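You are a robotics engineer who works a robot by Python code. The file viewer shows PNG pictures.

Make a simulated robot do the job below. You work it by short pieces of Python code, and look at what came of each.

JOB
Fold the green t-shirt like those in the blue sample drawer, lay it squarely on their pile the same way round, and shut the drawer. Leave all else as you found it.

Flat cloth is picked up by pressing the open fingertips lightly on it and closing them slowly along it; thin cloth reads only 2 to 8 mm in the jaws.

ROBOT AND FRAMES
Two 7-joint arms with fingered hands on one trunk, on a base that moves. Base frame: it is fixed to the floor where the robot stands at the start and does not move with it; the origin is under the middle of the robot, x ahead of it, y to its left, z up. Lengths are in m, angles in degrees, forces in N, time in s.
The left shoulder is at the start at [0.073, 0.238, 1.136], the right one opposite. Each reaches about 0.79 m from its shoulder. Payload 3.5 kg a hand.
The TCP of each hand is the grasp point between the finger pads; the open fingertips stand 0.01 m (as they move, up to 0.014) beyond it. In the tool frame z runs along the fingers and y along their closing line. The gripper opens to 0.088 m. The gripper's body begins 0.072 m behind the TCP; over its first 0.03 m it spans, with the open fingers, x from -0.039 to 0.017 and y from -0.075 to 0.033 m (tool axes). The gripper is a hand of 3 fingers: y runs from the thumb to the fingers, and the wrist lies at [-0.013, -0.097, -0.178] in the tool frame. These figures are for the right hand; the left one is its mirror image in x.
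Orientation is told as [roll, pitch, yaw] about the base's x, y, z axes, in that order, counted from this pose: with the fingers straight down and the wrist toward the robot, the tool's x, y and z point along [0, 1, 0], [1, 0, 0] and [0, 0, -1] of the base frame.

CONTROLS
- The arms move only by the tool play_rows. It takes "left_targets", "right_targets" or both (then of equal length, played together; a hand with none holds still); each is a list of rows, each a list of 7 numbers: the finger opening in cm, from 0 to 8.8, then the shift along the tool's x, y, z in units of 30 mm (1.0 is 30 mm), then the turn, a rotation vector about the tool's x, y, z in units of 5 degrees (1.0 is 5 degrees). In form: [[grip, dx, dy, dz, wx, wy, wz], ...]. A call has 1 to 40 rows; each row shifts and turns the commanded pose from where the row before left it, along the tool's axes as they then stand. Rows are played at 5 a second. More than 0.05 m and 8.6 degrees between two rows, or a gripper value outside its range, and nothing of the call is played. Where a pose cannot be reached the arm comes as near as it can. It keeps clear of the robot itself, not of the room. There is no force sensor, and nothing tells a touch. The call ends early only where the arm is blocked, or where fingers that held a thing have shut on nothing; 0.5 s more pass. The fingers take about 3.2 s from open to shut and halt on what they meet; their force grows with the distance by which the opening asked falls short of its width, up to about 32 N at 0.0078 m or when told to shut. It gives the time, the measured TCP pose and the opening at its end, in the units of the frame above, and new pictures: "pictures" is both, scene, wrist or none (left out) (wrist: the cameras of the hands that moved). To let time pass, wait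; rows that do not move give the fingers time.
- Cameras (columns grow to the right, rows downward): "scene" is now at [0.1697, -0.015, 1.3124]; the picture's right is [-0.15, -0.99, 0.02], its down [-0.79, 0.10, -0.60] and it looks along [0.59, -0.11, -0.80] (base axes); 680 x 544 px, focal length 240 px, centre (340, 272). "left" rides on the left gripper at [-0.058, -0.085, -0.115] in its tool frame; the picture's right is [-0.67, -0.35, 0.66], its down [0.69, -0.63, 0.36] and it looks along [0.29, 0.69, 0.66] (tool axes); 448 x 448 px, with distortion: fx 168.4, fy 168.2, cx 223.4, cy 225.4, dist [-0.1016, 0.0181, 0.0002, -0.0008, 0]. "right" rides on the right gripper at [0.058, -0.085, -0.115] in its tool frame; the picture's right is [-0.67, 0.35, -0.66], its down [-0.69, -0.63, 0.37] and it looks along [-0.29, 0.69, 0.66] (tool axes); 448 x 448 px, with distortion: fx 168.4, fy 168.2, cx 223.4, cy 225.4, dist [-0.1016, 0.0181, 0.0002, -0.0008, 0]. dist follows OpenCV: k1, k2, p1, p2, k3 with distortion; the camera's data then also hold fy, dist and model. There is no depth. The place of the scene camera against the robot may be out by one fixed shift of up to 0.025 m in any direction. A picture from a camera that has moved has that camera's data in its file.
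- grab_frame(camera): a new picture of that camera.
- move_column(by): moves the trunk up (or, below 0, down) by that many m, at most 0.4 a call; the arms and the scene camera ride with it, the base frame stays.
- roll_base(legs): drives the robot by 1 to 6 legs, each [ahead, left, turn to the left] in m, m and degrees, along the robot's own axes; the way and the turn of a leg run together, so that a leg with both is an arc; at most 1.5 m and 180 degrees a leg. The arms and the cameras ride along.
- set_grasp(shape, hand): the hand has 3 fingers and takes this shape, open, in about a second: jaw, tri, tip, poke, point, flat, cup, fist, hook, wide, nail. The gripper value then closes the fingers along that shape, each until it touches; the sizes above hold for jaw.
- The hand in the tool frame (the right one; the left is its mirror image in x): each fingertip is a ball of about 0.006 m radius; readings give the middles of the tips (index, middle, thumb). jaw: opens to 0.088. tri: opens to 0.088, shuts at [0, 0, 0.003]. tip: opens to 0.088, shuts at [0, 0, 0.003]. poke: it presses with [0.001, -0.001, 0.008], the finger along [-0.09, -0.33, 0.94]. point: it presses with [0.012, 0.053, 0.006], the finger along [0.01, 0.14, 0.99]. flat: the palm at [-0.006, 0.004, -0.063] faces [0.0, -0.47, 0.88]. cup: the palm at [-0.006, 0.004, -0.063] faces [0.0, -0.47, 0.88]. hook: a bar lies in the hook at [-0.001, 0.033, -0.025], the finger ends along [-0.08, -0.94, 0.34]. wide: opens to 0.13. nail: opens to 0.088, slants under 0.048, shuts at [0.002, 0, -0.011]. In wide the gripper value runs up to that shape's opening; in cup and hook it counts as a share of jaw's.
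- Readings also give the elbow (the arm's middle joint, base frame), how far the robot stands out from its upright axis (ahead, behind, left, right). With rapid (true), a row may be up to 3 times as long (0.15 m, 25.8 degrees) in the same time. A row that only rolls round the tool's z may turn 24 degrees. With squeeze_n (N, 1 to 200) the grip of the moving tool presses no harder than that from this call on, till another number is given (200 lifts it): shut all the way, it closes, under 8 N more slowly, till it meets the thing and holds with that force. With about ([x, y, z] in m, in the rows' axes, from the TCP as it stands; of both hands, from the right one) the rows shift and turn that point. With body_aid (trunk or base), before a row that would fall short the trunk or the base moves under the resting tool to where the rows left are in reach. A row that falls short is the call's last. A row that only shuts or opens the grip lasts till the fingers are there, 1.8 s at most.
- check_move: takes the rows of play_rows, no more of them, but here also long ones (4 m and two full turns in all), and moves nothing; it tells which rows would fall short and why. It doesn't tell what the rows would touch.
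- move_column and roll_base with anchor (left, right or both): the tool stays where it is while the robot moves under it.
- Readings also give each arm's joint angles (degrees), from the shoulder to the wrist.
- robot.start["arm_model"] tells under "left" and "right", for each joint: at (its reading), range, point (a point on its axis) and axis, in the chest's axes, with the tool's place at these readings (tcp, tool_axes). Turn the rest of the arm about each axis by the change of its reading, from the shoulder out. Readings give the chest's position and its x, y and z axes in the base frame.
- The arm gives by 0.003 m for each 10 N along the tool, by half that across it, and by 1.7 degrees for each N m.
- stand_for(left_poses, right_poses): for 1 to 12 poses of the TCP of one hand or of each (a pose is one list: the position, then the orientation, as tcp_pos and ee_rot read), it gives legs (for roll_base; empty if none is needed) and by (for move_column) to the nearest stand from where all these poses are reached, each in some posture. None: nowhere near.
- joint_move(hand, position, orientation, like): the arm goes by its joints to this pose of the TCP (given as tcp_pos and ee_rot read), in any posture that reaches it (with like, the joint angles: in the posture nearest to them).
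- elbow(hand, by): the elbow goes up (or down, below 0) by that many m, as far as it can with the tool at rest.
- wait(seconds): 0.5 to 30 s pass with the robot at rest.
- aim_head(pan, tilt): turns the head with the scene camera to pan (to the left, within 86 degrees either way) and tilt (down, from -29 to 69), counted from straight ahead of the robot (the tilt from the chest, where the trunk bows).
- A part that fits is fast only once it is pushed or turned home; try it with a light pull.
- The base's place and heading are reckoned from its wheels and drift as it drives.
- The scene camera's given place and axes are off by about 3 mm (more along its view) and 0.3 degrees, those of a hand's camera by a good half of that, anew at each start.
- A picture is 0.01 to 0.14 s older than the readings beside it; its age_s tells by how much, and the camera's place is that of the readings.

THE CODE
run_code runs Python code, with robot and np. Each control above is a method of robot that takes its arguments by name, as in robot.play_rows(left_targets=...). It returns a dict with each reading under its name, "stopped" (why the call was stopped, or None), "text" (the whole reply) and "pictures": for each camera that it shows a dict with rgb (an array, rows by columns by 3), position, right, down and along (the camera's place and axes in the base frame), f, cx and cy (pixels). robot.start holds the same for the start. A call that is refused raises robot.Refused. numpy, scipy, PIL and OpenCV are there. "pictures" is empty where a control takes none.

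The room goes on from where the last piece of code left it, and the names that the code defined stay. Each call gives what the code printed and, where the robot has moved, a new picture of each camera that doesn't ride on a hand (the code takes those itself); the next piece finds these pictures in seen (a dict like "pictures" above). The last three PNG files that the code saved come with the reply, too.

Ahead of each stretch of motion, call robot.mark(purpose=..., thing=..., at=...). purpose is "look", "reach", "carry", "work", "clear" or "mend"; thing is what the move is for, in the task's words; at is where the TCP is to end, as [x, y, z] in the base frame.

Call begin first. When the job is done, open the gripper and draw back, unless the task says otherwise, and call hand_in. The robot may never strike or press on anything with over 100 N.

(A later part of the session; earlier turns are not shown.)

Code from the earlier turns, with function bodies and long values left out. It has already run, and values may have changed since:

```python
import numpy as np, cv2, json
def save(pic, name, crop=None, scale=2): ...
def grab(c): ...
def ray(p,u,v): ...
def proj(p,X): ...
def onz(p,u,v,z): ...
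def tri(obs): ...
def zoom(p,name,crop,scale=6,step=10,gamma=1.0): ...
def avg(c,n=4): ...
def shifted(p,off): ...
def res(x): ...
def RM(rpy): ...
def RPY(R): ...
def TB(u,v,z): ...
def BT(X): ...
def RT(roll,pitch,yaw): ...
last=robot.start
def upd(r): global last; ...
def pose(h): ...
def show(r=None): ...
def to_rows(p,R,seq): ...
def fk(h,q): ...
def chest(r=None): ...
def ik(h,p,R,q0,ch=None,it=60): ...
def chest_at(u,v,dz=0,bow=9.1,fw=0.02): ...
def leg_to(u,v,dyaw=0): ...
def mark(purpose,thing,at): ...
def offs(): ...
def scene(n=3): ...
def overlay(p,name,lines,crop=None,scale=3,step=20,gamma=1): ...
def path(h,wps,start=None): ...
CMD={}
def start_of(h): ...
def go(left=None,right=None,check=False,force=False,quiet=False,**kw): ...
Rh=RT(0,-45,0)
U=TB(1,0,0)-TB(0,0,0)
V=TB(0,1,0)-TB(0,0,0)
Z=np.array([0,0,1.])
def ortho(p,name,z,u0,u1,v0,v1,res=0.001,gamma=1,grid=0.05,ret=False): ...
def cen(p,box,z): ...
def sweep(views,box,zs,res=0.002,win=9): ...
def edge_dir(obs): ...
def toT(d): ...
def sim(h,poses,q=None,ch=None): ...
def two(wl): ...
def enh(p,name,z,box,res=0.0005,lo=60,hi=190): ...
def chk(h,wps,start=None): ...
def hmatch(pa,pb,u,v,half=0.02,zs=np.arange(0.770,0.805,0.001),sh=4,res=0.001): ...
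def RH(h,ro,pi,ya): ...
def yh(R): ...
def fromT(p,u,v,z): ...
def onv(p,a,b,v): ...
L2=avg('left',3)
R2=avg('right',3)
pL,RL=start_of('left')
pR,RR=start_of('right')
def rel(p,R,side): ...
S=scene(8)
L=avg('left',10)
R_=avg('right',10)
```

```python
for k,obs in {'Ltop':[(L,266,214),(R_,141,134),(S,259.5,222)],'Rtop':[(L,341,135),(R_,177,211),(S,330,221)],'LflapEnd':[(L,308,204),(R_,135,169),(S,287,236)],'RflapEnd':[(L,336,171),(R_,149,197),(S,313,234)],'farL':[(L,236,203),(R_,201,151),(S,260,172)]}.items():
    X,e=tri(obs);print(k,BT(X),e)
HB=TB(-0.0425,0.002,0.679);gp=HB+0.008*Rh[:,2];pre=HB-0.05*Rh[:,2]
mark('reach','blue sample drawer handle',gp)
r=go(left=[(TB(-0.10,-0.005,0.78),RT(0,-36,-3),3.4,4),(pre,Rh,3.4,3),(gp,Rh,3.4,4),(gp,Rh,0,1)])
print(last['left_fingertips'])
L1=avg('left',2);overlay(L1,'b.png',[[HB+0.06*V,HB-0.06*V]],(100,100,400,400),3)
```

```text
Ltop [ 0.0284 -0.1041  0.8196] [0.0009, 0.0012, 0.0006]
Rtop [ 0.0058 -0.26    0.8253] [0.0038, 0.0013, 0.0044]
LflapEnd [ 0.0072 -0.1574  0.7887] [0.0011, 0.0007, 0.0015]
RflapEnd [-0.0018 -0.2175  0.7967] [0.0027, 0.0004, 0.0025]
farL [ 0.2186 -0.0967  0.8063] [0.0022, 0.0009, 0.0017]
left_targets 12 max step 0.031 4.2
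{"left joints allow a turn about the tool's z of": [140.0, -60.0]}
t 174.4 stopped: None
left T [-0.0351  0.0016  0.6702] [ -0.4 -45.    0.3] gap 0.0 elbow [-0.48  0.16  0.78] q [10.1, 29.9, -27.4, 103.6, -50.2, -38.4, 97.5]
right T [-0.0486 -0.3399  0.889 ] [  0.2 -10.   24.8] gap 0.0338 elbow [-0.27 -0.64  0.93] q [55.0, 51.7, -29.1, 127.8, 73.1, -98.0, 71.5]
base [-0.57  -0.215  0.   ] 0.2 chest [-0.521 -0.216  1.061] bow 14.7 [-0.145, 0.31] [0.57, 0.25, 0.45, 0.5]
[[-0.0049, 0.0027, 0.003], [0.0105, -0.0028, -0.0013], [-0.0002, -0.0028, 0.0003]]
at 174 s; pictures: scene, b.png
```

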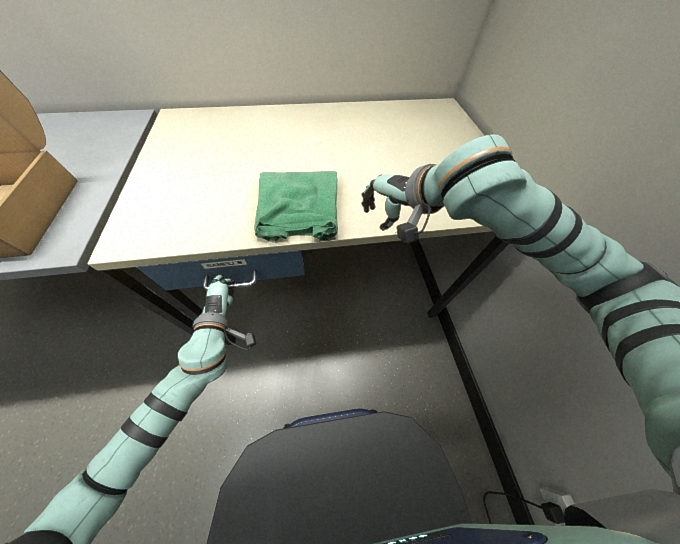

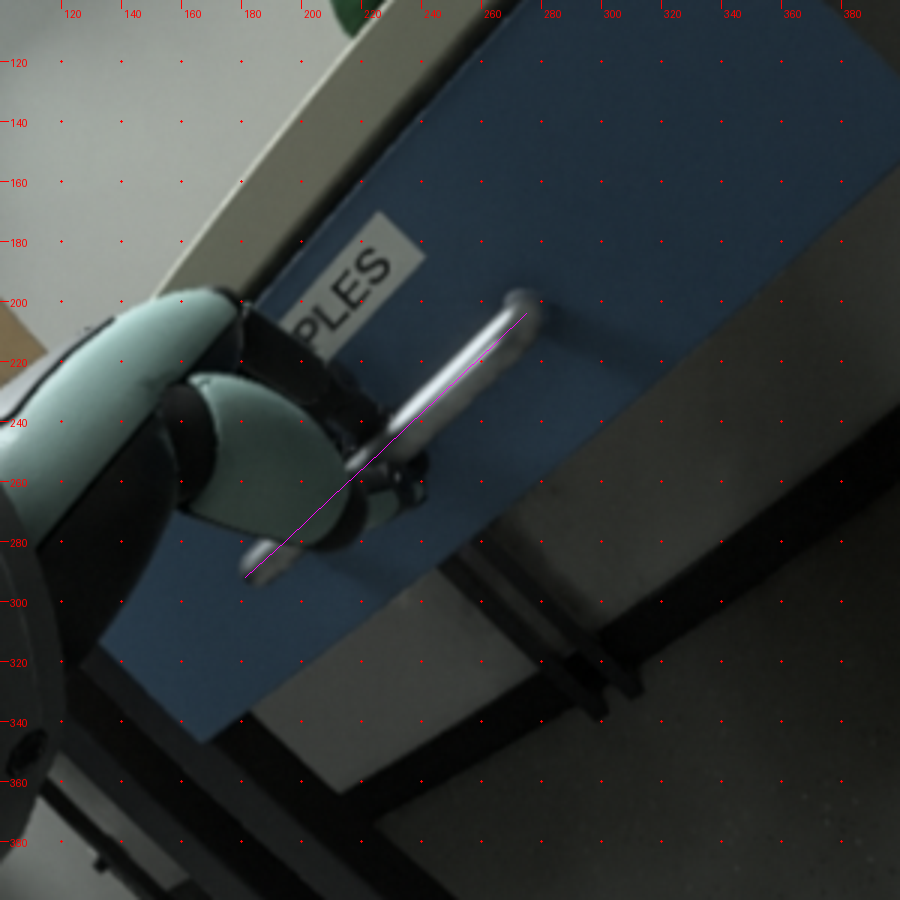

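```python
mark('work','blue sample drawer',gp-0.345*U)
r=upd(robot.roll_base(legs=[[-0.10,0,0]]));CMD.clear();show()
tgt=lambda d: gp-d*U
if not r['stopped']:
    r=go(left=[(tgt(0.27),Rh,0,6),(tgt(0.30),Rh,0,2)],quiet=True)
    if r:
        lag=BT(r['left_tcp_pos'])[0]-BT(tgt(0.30))[0];print('lag',lag)
        for d in (0.316,0.332,0.348):
            if lag>0.011:break
            r=go(left=[(tgt(d),Rh,0,2)],quiet=True)
            if not r:break
            lag=BT(r['left_tcp_pos'])[0]-BT(tgt(d))[0];print(d,'lag',lag)
show()
S=scene(10)
ortho(S,'a.png',0.678,-0.42,0.08,-0.25,0.25,res=0.0005)
```

```text
t 175.9 stopped: None
left T [-0.1341  0.0005  0.6688] [ -0.4 -45.    0.2] gap 0.0 elbow [-0.57  0.16  0.78] q [10.1, 29.8, -27.4, 103.3, -50.7, -38.3, 97.8]
right T [-0.1487 -0.3412  0.8892] [  0.2 -10.   24.8] gap 0.0338 elbow [-0.37 -0.64  0.93] q [55.0, 51.8, -29.1, 128.0, 73.1, -98.1, 71.6]
base [-0.676 -0.217  0.   ] 0.0 chest [-0.62  -0.217  1.061] bow 14.8 [-0.145, 0.31] [0.57, 0.26, 0.45, 0.5]
left_targets 8 max step 0.037 0.0
{"left joints allow a turn about the tool's z of": [290.0, -60.0]}
lag 0.005769679265675953
left_targets 2 max step 0.008 0.0
{"left joints allow a turn about the tool's z of": [290.0, -60.0]}
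0.316 lag 0.005410614562420701
left_targets 2 max step 0.008 0.0
{"left joints allow a turn about the tool's z of": [280.0, -60.0]}
0.332 lag 0.005069086531774791
left_targets 2 max step 0.008 0.0
{"left joints allow a turn about the tool's z of": [120.0, -60.0]}
0.348 lag 0.005353333754331724
t 180.4 stopped: None
left T [-0.3795  0.0001  0.669 ] [ -0.2 -44.9  -0. ] gap 0.0 elbow [-0.77  0.18  0.86] q [-28.5, 36.3, -35.8, 123.1, -90.0, -49.1, 128.4]
right T [-0.1482 -0.3416  0.8886] [  0.2 -10.   24.8] gap 0.0338 elbow [-0.37 -0.64  0.93] q [54.8, 51.6, -29.2, 127.8, 72.9, -97.8, 71.4]
base [-0.675 -0.217  0.   ] 0.0 chest [-0.621 -0.217  1.062] bow 14.7 [-0.145, 0.31] [0.57, 0.26, 0.47, 0.5]
at 180 s; pictures: scene, a.png
```

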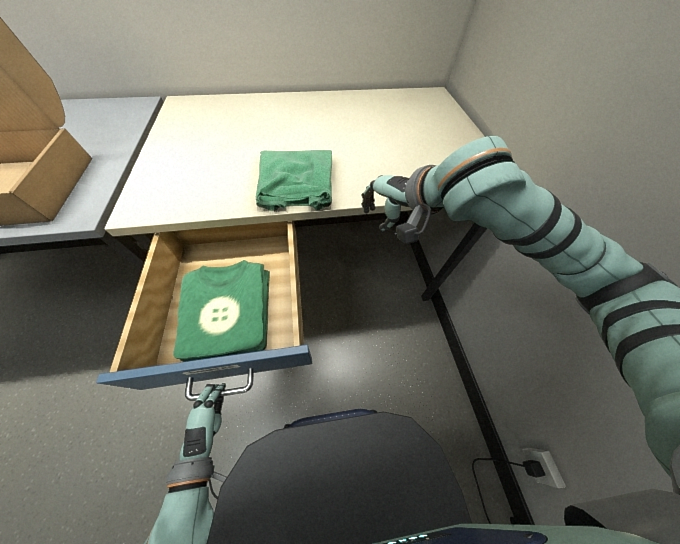

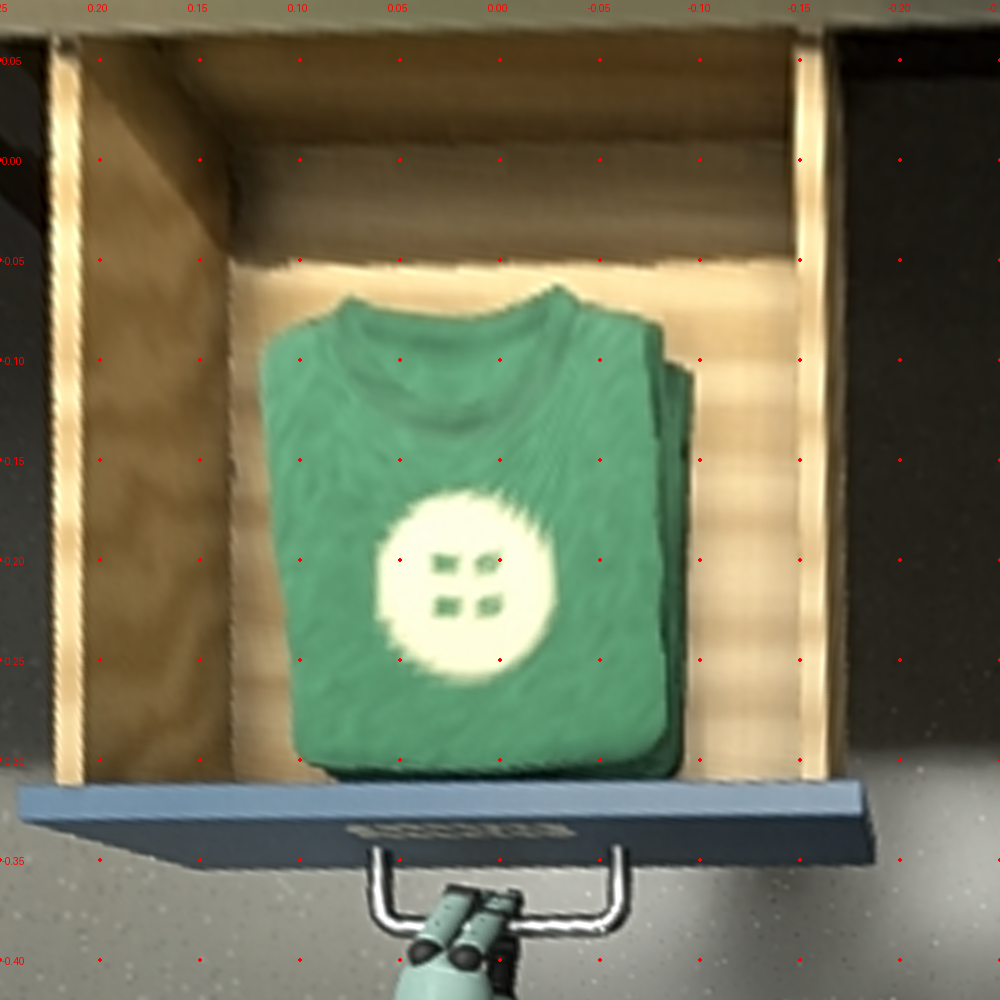

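```python
PILE=S
pL,RL=start_of('left');pL=pose('left')[0]+np.array([0,0,0.004])
RpL=RH('left',0,-10,-22);RpR=RH('right',0,-10,-16)
cL=TB(0.018,-0.104,0.7950);cR=TB(0.003,-0.255,0.7950)
mark('reach','green t-shirt',cL)
r=go(left=[(pL,Rh,3.0,1),(pL,Rh,3.0,1),(pL-0.045*Rh[:,2],Rh,3.2,3),(TB(-0.395,0,0.783),Rh,3.4,3),(TB(-0.29,-0.015,0.80),RT(0,-40,-4),4,3),(TB(-0.15,-0.05,0.84),RT(0,-25,-12),5,4),(cL+0.06*Z-0.025*U,RpL,5.4,6)],
     right=[(pose('right')[0],pose('right')[1],3.4,11),(cR+0.06*Z-0.025*U,RpR,5.4,10)])
if r:
    S=scene(6);L=avg('left',8);R_=avg('right',8)
    zoom(L,'b.png',(170,100,400,350),4.5,step=20,gamma=.8);zoom(R_,'c.png',(50,100,280,350),4.5,step=20,gamma=.8)
    ortho(L,'a.png',0.777,-0.06,0.14,-0.33,-0.03,res=0.0004,grid=0.02)
```

```text
left_targets 21 max step 0.042 4.2
right_targets 21 max step 0.023 0.9
left hand would fall short: row 8, 9, 10, 11, 12, 13, 14, 15, 16, 17, 18, 19, 20, 21 (row 8: joint 4 at its end (1 is at the shoulder); short by 0.019 m and 0.0 degrees; another posture of the arm reaches the last pose; with body_aid the robot looks for a place from which the rows are in reach)
left fingertips at the last pose, as now bent (base frame): [[0.695, -0.086, 0.853], [0.696, -0.072, 0.856], [0.691, -0.08, 0.855]]
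right fingertips at the last pose, as now bent (base frame): [[0.674, -0.217, 0.857], [0.675, -0.231, 0.857], [0.629, -0.226, 0.85]]
NOT PLAYED
at 180 s; pictures: scene
```

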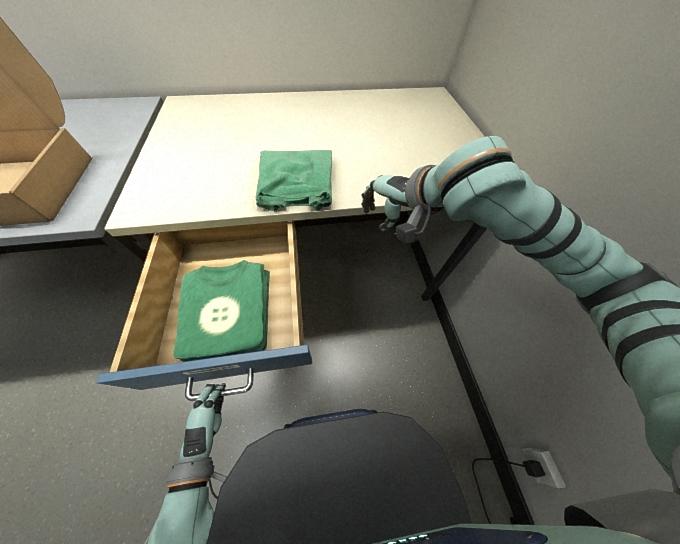

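```python
def cand(v,pit,yaw,z):
    return [(pL,Rh,3.0,1),(pL,Rh,3.0,1),(pL-0.045*Rh[:,2],Rh,3.2,3),(TB(-0.40,v*0.8,0.775),RT(0,pit,yaw*0.7),3.4,4),(TB(-0.32,v,z),RT(0,pit,yaw),4,3),(TB(-0.17,v*0.3,0.835),RT(0,-30,-18),5,5),(cL+0.06*Z-0.025*U,RpL,5.4,7)]
for v,pit,yaw,z in ((0.08,-45,-20,0.80),(0.06,-50,-20,0.80),(0.0,-50,-30,0.80),(0.1,-45,-25,0.80),(0.04,-45,-35,0.80)):
    W=cand(v,pit,yaw,z);seq=path('left',W,(*start_of('left'),0))
    q=last['left_joint angles'];Q=[];E=[]
    for p,R,g in seq:
        q,e,el=ik('left',p,R,q);Q.append(q);E.append(e)
    Q=np.array(Q);print(v,pit,yaw,'q4max',Q[:,3].max().round(),'err',np.max(E).round(3),Q[-1].round())
    c=robot.check_move(left_targets=to_rows(*start_of('left'),seq));print('   ',c['text'].split('\n')[0][:200])
```

```text
0.08 -45 -20 q4max 141.0 err 0.0 [ 81.  52. -62.  91.  67. -61.  60.]
    every row is in reach
0.06 -50 -20 q4max 140.0 err 0.0 [ 80.  52. -61.  91.  67. -62.  59.]
    every row is in reach
0.0 -50 -30 q4max 142.0 err 0.0 [ 80.  52. -61.  91.  67. -62.  59.]
    every row is in reach
0.1 -45 -25 q4max 138.0 err 0.0 [ 82.  53. -64.  92.  67. -60.  60.]
    every row is in reach
0.04 -45 -35 q4max 141.0 err 0.0 [ 82.  53. -64.  92.  67. -60.  60.]
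    every row is in reach
at 180 s; pictures: scene
```

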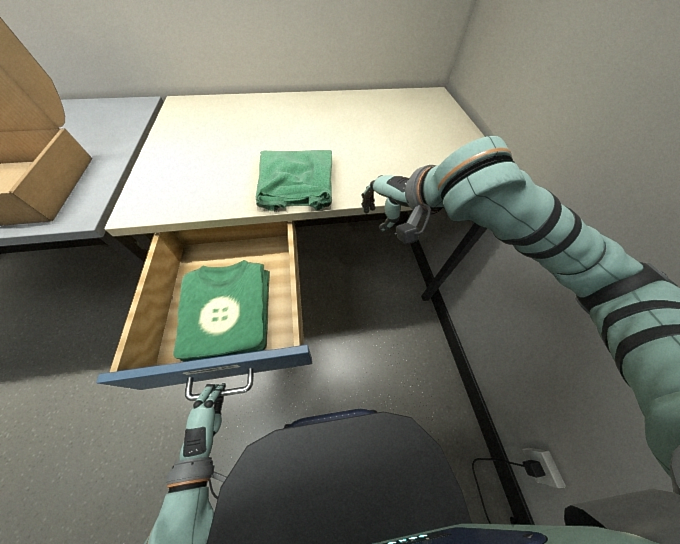

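```python
W=cand(0.04,-45,-35,0.805);seq=path('left',W,(*start_of('left'),0))
mark('reach','green t-shirt',cL)
r=go(left=seq[:13])
if r and r['left_elbow'][2]>0.86:
    r=go(left=seq[13:],right=[(cR+0.06*Z-0.025*U,RpR,5.4,len(seq)-13)])
    S=scene(6);L=avg('left',8);R_=avg('right',8)
    zoom(L,'b.png',(170,100,400,350),4.5,step=20,gamma=.8);zoom(R_,'c.png',(50,100,280,350),4.5,step=20,gamma=.8)
    ortho(L,'a.png',0.777,-0.06,0.14,-0.33,-0.03,res=0.0004,grid=0.02)
```

```text
left_targets 13 max step 0.033 6.1
{"left joints allow a turn about the tool's z of": [40.0, -20.0]}
t 183.4 stopped: None
left T [-0.2911  0.0389  0.8132] [ -0.8 -42.1 -31.2] gap 0.041 elbow [-0.63  0.32  1.03] q [-24.0, 84.6, -9.0, 138.8, -73.7, -27.1, 144.9]
right T [-0.1495 -0.3411  0.8894] [  0.1 -10.   24.8] gap 0.0338 elbow [-0.37 -0.64  0.93] q [54.9, 51.6, -29.2, 127.6, 73.0, -97.8, 71.3]
base [-0.675 -0.217  0.   ] 0.0 chest [-0.623 -0.217  1.062] bow 14.6 [-0.145, 0.31] [0.57, 0.26, 0.61, 0.5]
left_targets 11 max step 0.033 4.5
right_targets 11 max step 0.014 0.8
{"left joints allow a turn about the tool's z of": [100.0, -90.0], "right joints allow a turn about the tool's z of": [100.0, -110.0]}
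t 186.2 stopped: None
left T [-0.0077 -0.1042  0.8562] [  0.   -9.9 -22. ] gap 0.0533 elbow [-0.31  0.17  1.02] q [81.8, 53.1, -62.9, 92.7, 67.8, -61.7, 60.8]
right T [-0.0226 -0.2553  0.8557] [ -0.1 -10.1  16.1] gap 0.0526 elbow [-0.3  -0.52  0.92] q [69.6, 29.9, -39.3, 92.3, 55.0, -90.4, 68.1]
base [-0.675 -0.217  0.   ] 0.0 chest [-0.621 -0.217  1.061] bow 14.7 [-0.145, 0.31] [0.72, 0.26, 0.46, 0.38]
at 186 s; pictures: scene, b.png, c.png, a.png
```

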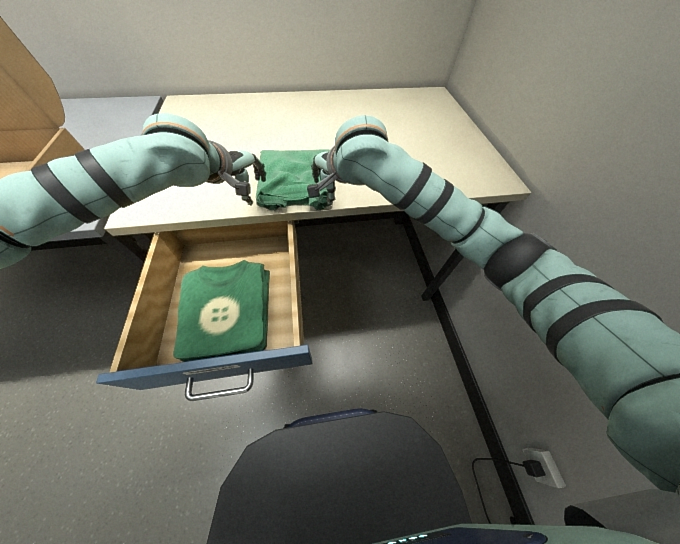

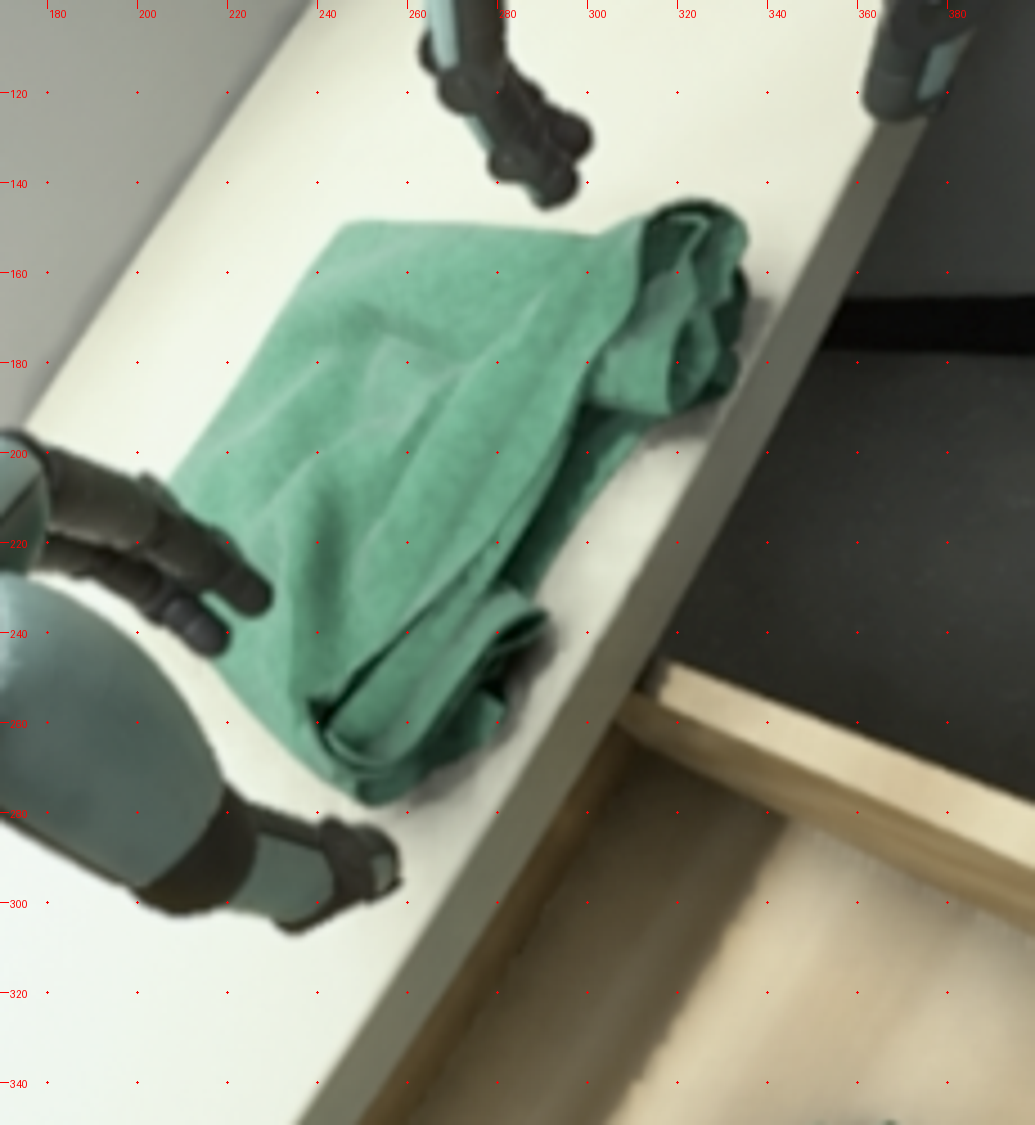

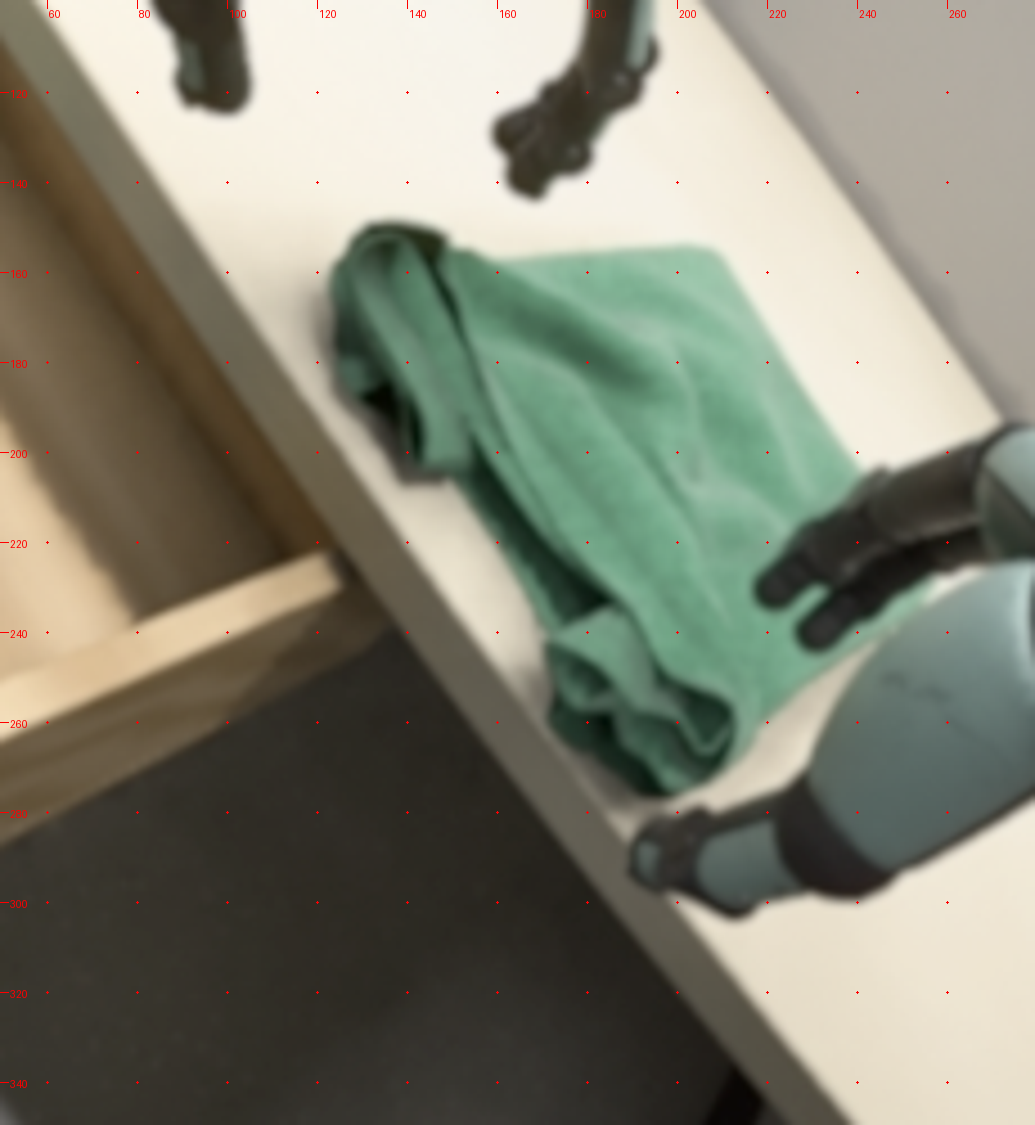

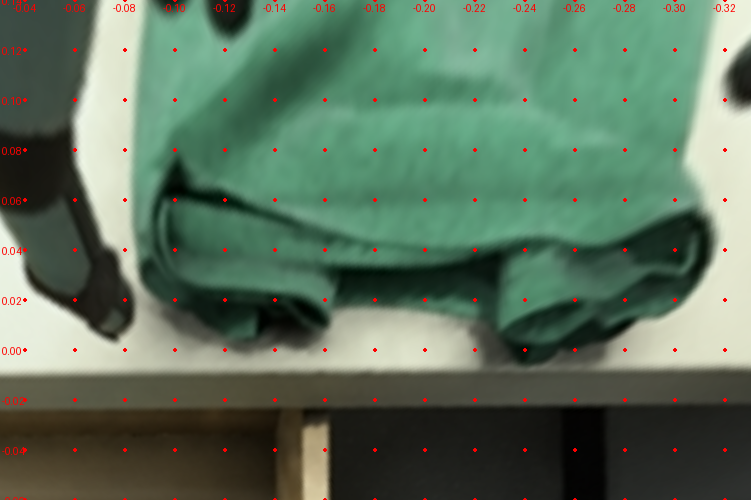

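```python
for k,obs in {'L top hem':[(L,238,256),(R_,149,153)],'L flap edge':[(L,256,267),(R_,129,160)],'L shoulder':[(L,251,277),(R_,124,164)],'L neck':[(L,281,257),(R_,128,186)],'R top hem':[(L,313,150),(R_,210,254)],'R flap edge':[(L,335,153),(R_,200,275)],'R neck':[(L,332,186),(R_,172,259)],'R flap end':[(L,318,191),(R_,172,242)]}.items():
    X,e=tri(obs);print(k,BT(X),e)
for h,c,R in (('left',cL,RpL),('right',cR,RpR)):
    t=np.array(last[h+'_fingertips']);print(h,[BT(c+R@x).round(3) for x in t])
```

```text
L top hem [ 0.0363 -0.104   0.8146] [0.0021, 0.0021]
L flap edge [ 0.0101 -0.1054  0.8042] [0.0013, 0.0013]
L shoulder [ 0.0294 -0.0877  0.7761] [0.0014, 0.0014]
L neck [ 0.0004 -0.1308  0.7872] [0.0012, 0.0012]
R top hem [ 0.0088 -0.2564  0.8243] [0.0011, 0.0011]
R flap edge [-0.0039 -0.27    0.8032] [0.0014, 0.0014]
R neck [-0.0086 -0.2357  0.7848] [0.002, 0.002]
R flap end [-0.0034 -0.2192  0.7967] [0.002, 0.002]
left [array([ 0.047, -0.121,  0.797]), array([ 0.052, -0.108,  0.797]), array([-0.012, -0.092,  0.787])]
right [array([ 0.033, -0.241,  0.798]), array([ 0.038, -0.255,  0.797]), array([-0.028, -0.264,  0.788])]
at 186 s; pictures: none, as the robot has not moved
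```

```python
cL=TB(0.027,-0.103,0.7958);cR=TB(0.010,-0.258,0.7968)
fL=cL+0.025*yh(RpL);fL[2]=0.7900;fR=cR+0.025*yh(RpR);fR[2]=0.7905
r=go(left=[(cL+0.025*Z-0.006*U,RpL,5.8,3),(cL,RpL,5.8,3),(fL,RpL,0,11),(fL,RpL,0,3)],
     right=[(cR+0.025*Z-0.006*U,RpR,5.8,3),(cR,RpR,5.8,3),(fR,RpR,0,11),(fR,RpR,0,3)])
if r:
    print(last['left_fingertips'],last['right_fingertips'])
    mark('carry','green t-shirt',TB(-0.11,0.085,0.715))
    r=go(left=[(fL+0.05*Z+0.005*U,RpL,0,4)],right=[(fR+0.05*Z+0.005*U,RpR,0,4)])
    S=scene(4);L=avg('left',4);R_=avg('right',4)
    zoom(L,'b.png',(170,80,400,330),4.5,step=20,gamma=.7);zoom(R_,'c.png',(50,80,280,330),4.5,step=20,gamma=.7)
    zoom(S,'a.png',(230,130,360,230),8,gamma=.7)
```

```text
left_targets 20 max step 0.018 0.0
right_targets 20 max step 0.017 0.0
{"left joints allow a turn about the tool's z of": [50.0, -90.0], "right joints allow a turn about the tool's z of": [80.0, -70.0]}
t 190.7 stopped: None
left T [ 0.049  -0.1127  0.7941] [  0.  -10.1 -22.1] gap 0.0076 elbow [-0.29  0.12  0.99] q [80.4, 40.9, -64.2, 69.3, 65.5, -49.1, 45.8]
right T [ 0.0333 -0.2515  0.7954] [ -0.1 -10.4  16.1] gap 0.0068 elbow [-0.3  -0.49  0.92] q [71.5, 24.0, -42.3, 70.4, 46.8, -70.0, 55.3]
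base [-0.675 -0.217  0.   ] 0.0 chest [-0.624 -0.217  1.062] bow 14.6 [-0.145, 0.31] [0.76, 0.26, 0.41, 0.35]
[[-0.0049, 0.0105, 0.003], [0.01, 0.0084, 0.0026], [-0.0024, -0.0043, 0.0]] [[0.0051, 0.0083, 0.0031], [-0.0085, 0.0104, 0.0027], [0.0015, -0.0048, 0.0]]
left_targets 4 max step 0.013 0.0
right_targets 4 max step 0.013 0.0
{"left joints allow a turn about the tool's z of": [50.0, -90.0], "right joints allow a turn about the tool's z of": [80.0, -70.0]}
t 192.3 stopped: None
left T [ 0.0557 -0.112   0.8411] [  0.   -9.9 -22. ] gap 0.005 elbow [-0.29  0.13  1.01] q [84.4, 43.0, -62.6, 71.2, 71.2, -54.7, 45.7]
right T [ 0.04   -0.2513  0.8409] [ -0.1 -10.1  16. ] gap 0.0058 elbow [-0.29 -0.49  0.94] q [75.3, 25.0, -39.6, 72.1, 51.9, -76.7, 55.8]
base [-0.675 -0.217  0.   ] 0.0 chest [-0.62  -0.217  1.061] bow 14.8 [-0.145, 0.31] [0.77, 0.26, 0.41, 0.35]
at 192 s; pictures: scene, b.png, c.png, a.png
```

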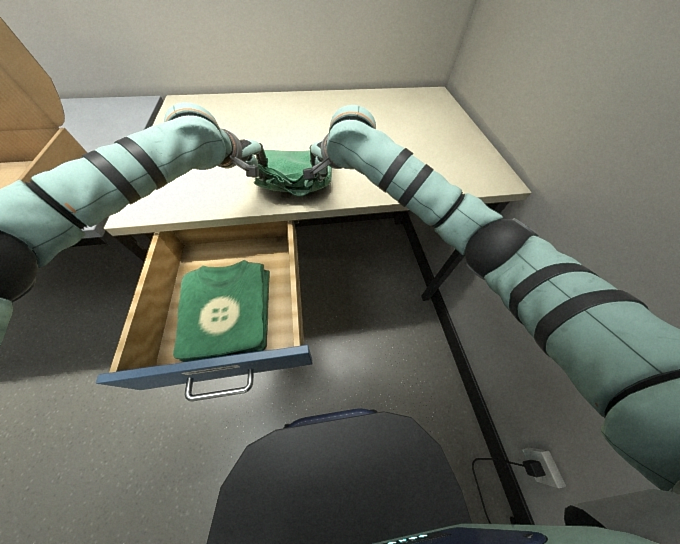

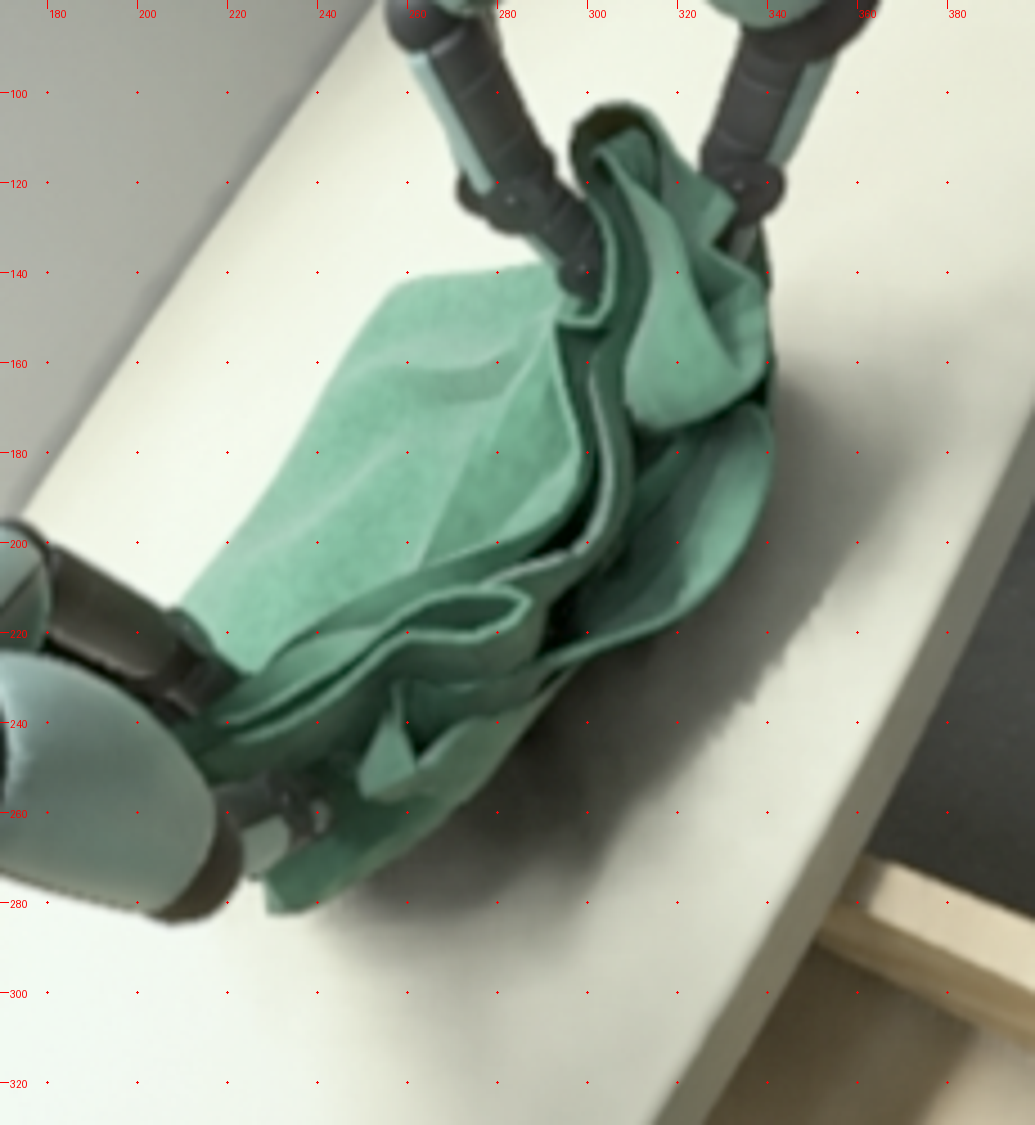

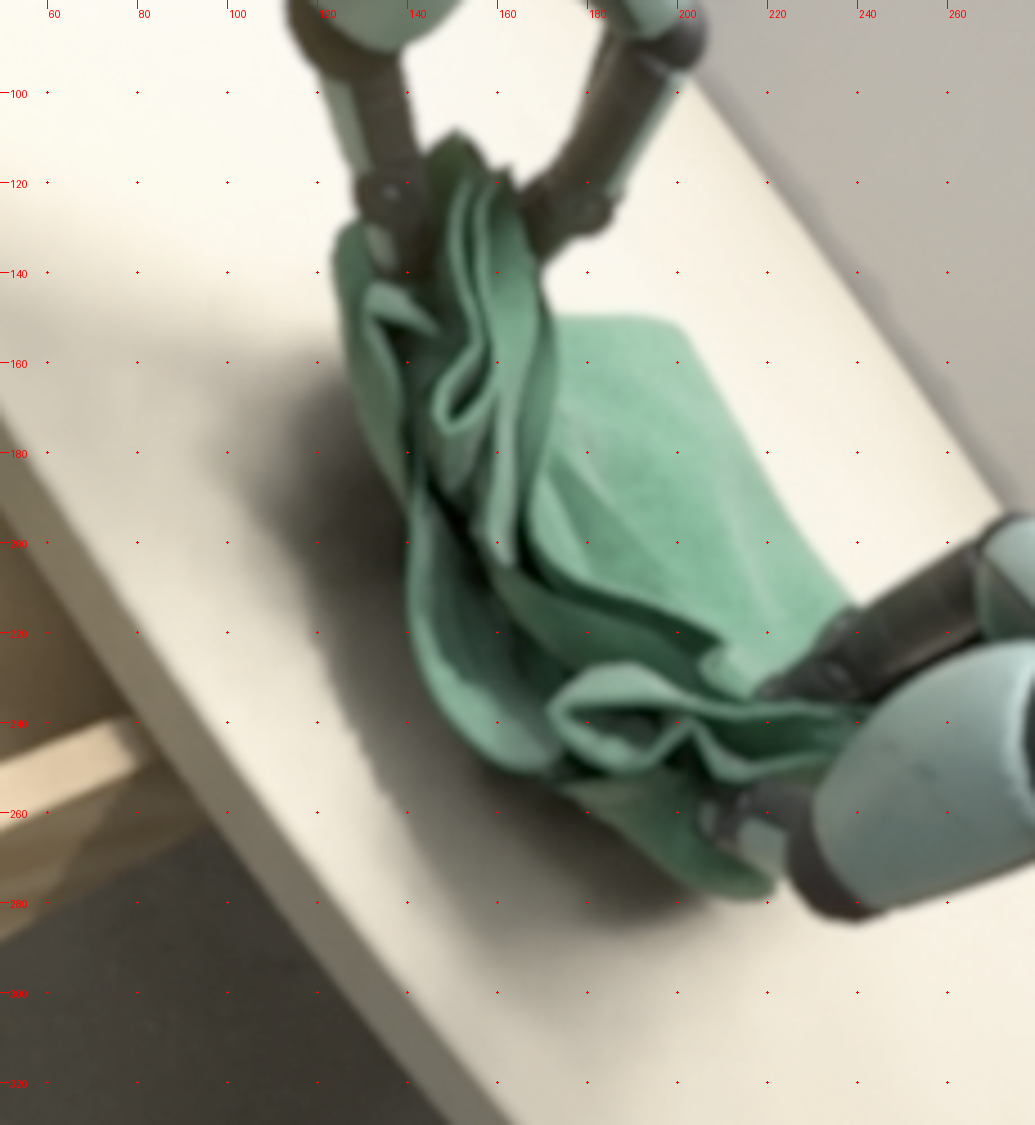

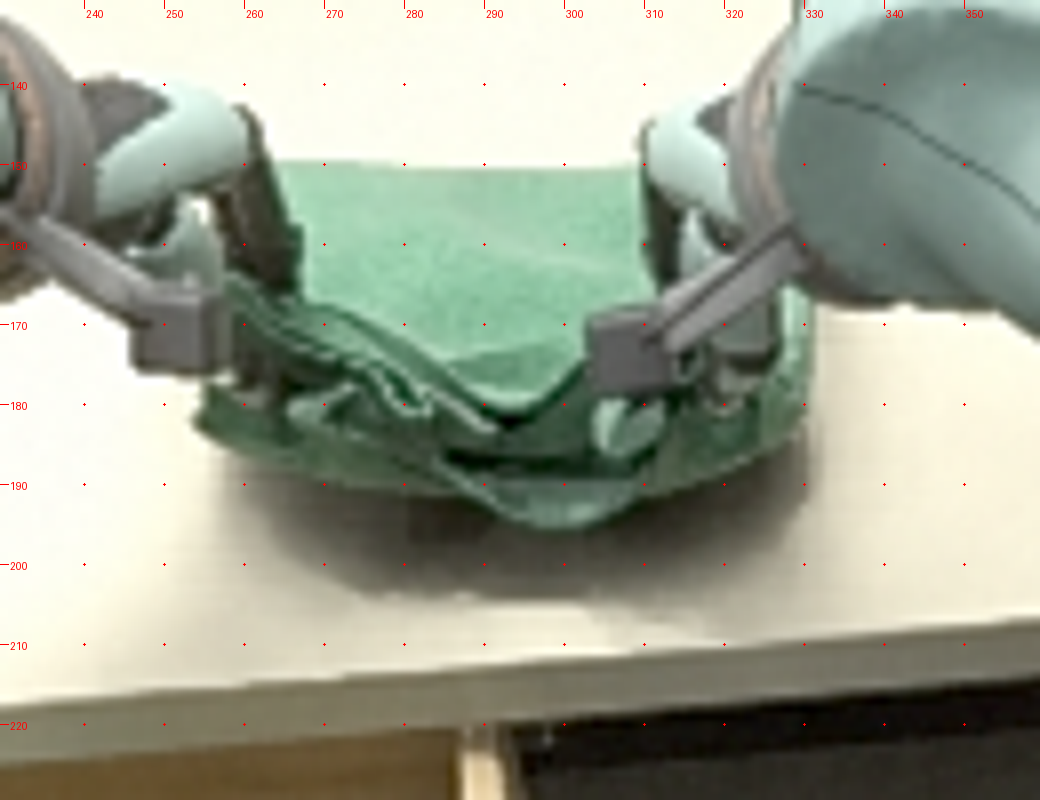

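```python
RcL=RH('left',0,-8,-16);RcR=RH('right',0,-8,-16)
r=go(left=[(TB(0.05,-0.108,0.90),RH('left',0,-10,-19),0,4),(TB(0.03,-0.106,0.95),RcL,0,4)],right=[(TB(0.04,-0.254,0.90),RcR,0,4),(TB(0.03,-0.256,0.95),RcR,0,4)],quiet=True)
r=upd(robot.move_column(by=0.085));CMD.clear();show()
S=scene(6);L=avg('left',3);R_=avg('right',3)
zoom(S,'a.png',(210,90,380,270),6,gamma=.7)
save(L,'b.png');save(R_,'c.png')
```

```text
left_targets 8 max step 0.016 0.9
right_targets 8 max step 0.016 0.5
{"left joints allow a turn about the tool's z of": [70.0, -100.0], "right joints allow a turn about the tool's z of": [80.0, -70.0]}
t 196.6 stopped: None
left T [ 0.0311 -0.1051  1.0336] [  0.1  -8.  -16. ] gap 0.0043 elbow [-0.31  0.1   1.13] q [82.4, 37.4, -47.5, 67.6, 75.4, -76.8, 49.3]
right T [ 0.0318 -0.2558  1.0333] [ 0.1 -7.8 16. ] gap 0.0058 elbow [-0.31 -0.45  1.09] q [79.5, 17.8, -26.3, 60.4, 57.4, -88.4, 47.3]
base [-0.676 -0.217  0.   ] 0.0 chest [-0.655 -0.217  1.153] bow 8.0 [-0.23, 0.225] [0.74, 0.26, 0.4, 0.31]
at 198 s; pictures: scene, a.png, b.png, c.png
```

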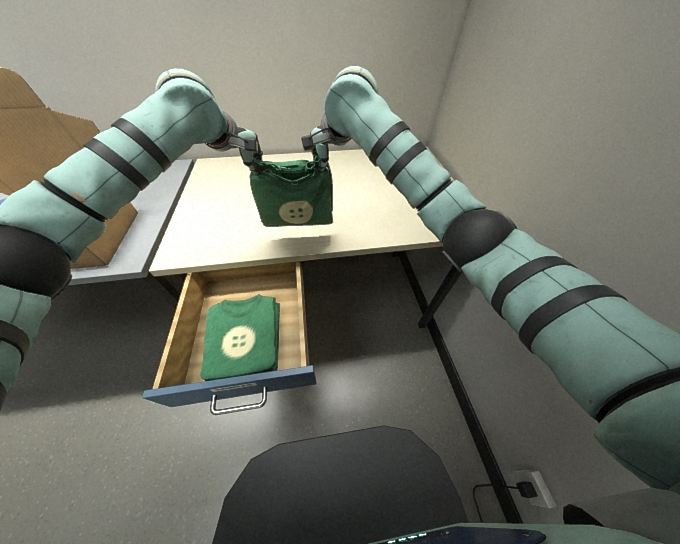

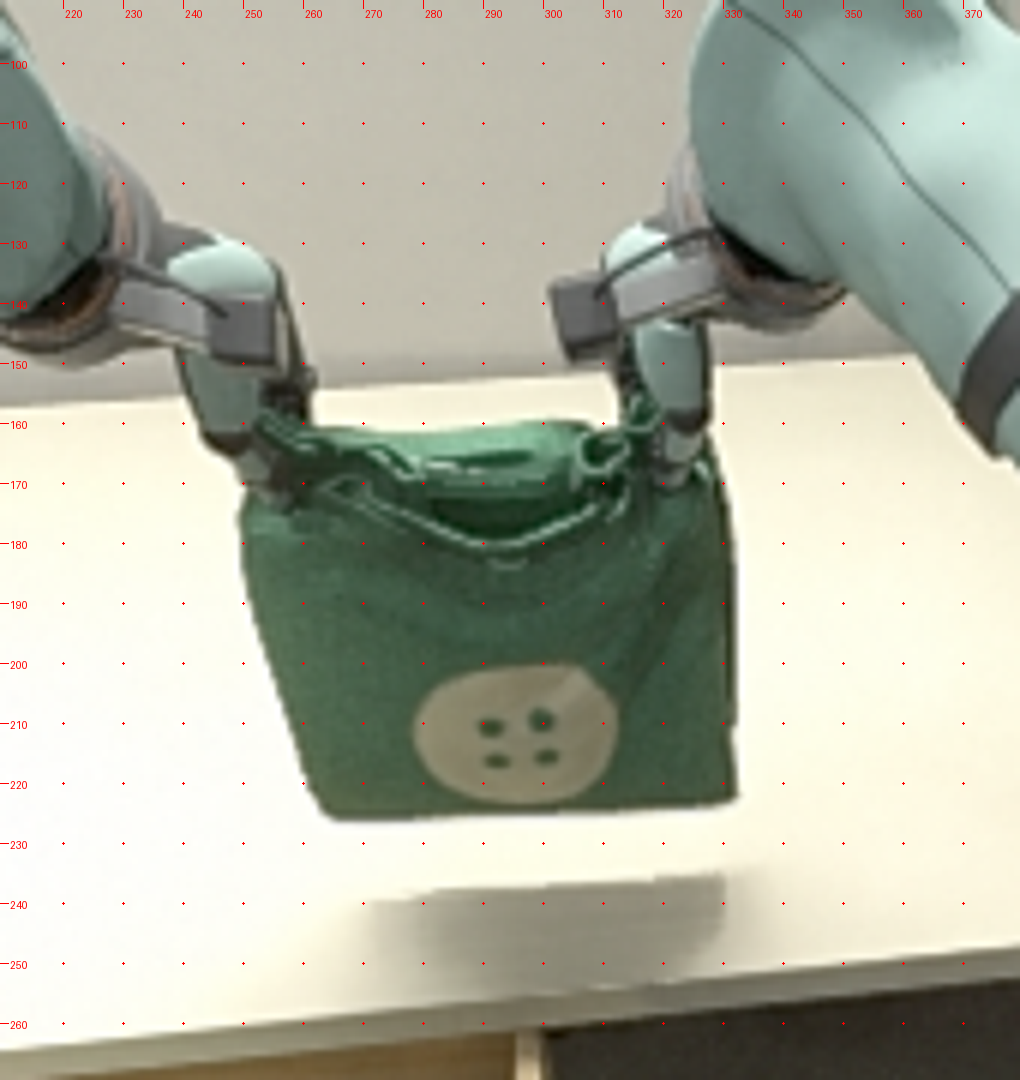

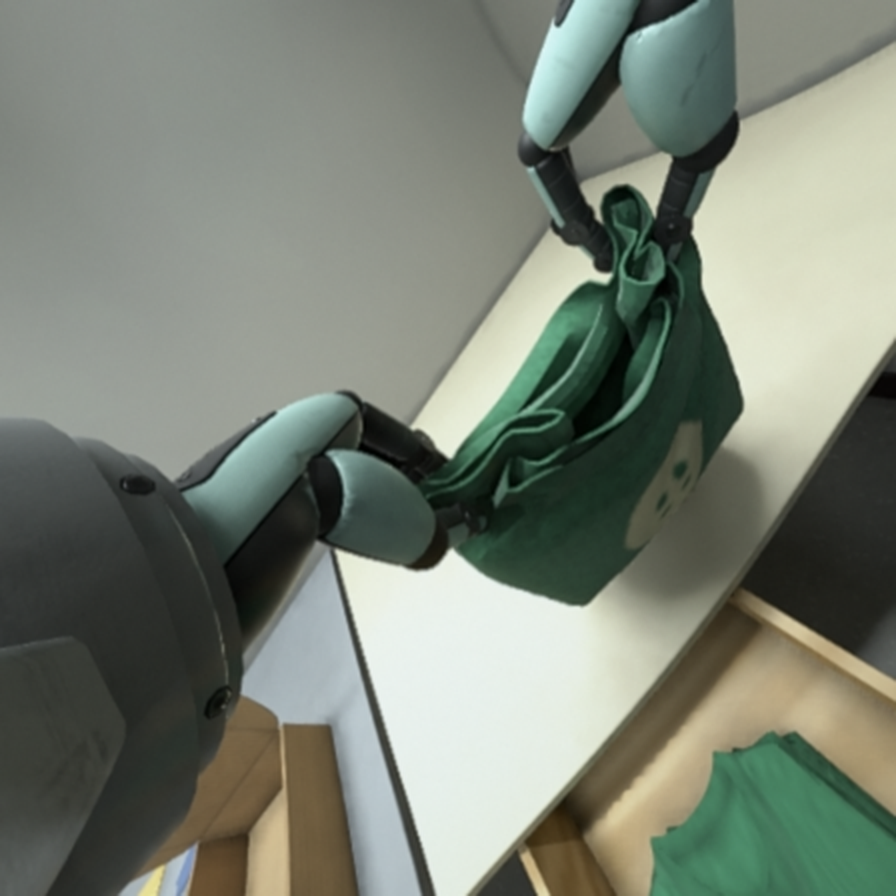

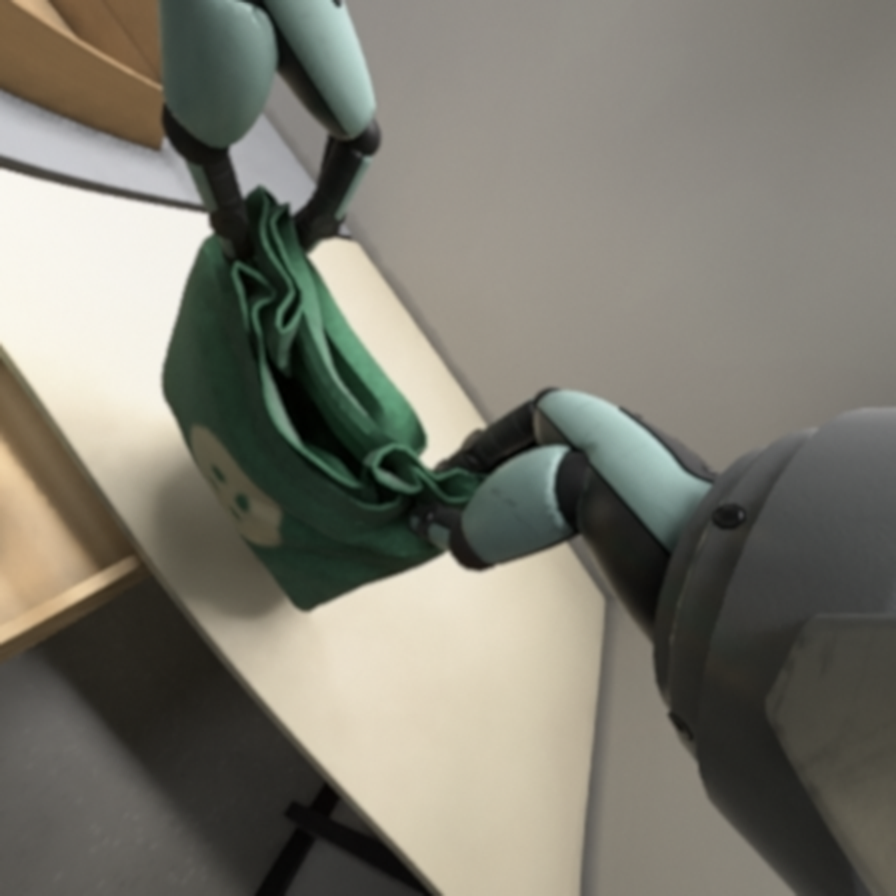

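```python
for k,obs in {'BL':[(S,263,225),(L,292,301.5),(R_,82.5,195)],'BR':[(S,332,222),(L,371,203),(R_,153,304.5)],'print':[(S,296,213),(L,338,246),(R_,116,243)],'pile neck R':[(S,258,294),(L,386,366)],'pile neck L':[(S,221,300),(L,356,376)]}.items():
    X,e=tri(obs);print(k,BT(X),e)
mark('carry','green t-shirt',TB(-0.11,0.09,0.715))
r=upd(robot.roll_base(legs=[[-0.01,0.195,0]]));CMD.clear();show()
S=scene(8);L=avg('left',4);R_=avg('right',4)
ortho(S,'a.png',0.678,-0.42,0.08,-0.25,0.25,res=0.0005)
save(L,'b.png');save(R_,'c.png')
```

```text
BL [ 0.04   -0.0818  0.8722] [0.0019, 0.0021, 0.0038]
BR [ 0.0345 -0.2794  0.864 ] [0.0008, 0.0031, 0.0024]
print [ 0.0154 -0.1813  0.9226] [0.0008, 0.004, 0.0046]
pile neck R [-0.0855 -0.0618  0.7158] [0.023, 0.023]
pile neck L [-0.0783  0.0177  0.7049] [0.0535, 0.0535]
t 200.2 stopped: None
left T [0.0184 0.0898 1.0359] [ -0.2  -8.1 -15.9] gap 0.0043 elbow [-0.32  0.3   1.13] q [82.4, 37.6, -47.5, 68.0, 75.6, -77.0, 49.6]
right T [ 0.0196 -0.0603  1.0357] [ 0.  -7.9 16.1] gap 0.0058 elbow [-0.32 -0.26  1.09] q [79.6, 17.9, -26.3, 60.7, 57.5, -88.7, 47.5]
base [-0.682 -0.022  0.   ] 0.0 chest [-0.667 -0.023  1.153] bow 7.9 [-0.23, 0.225] [0.74, 0.26, 0.4, 0.31]
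at 201 s; pictures: scene, a.png, b.png, c.png
```

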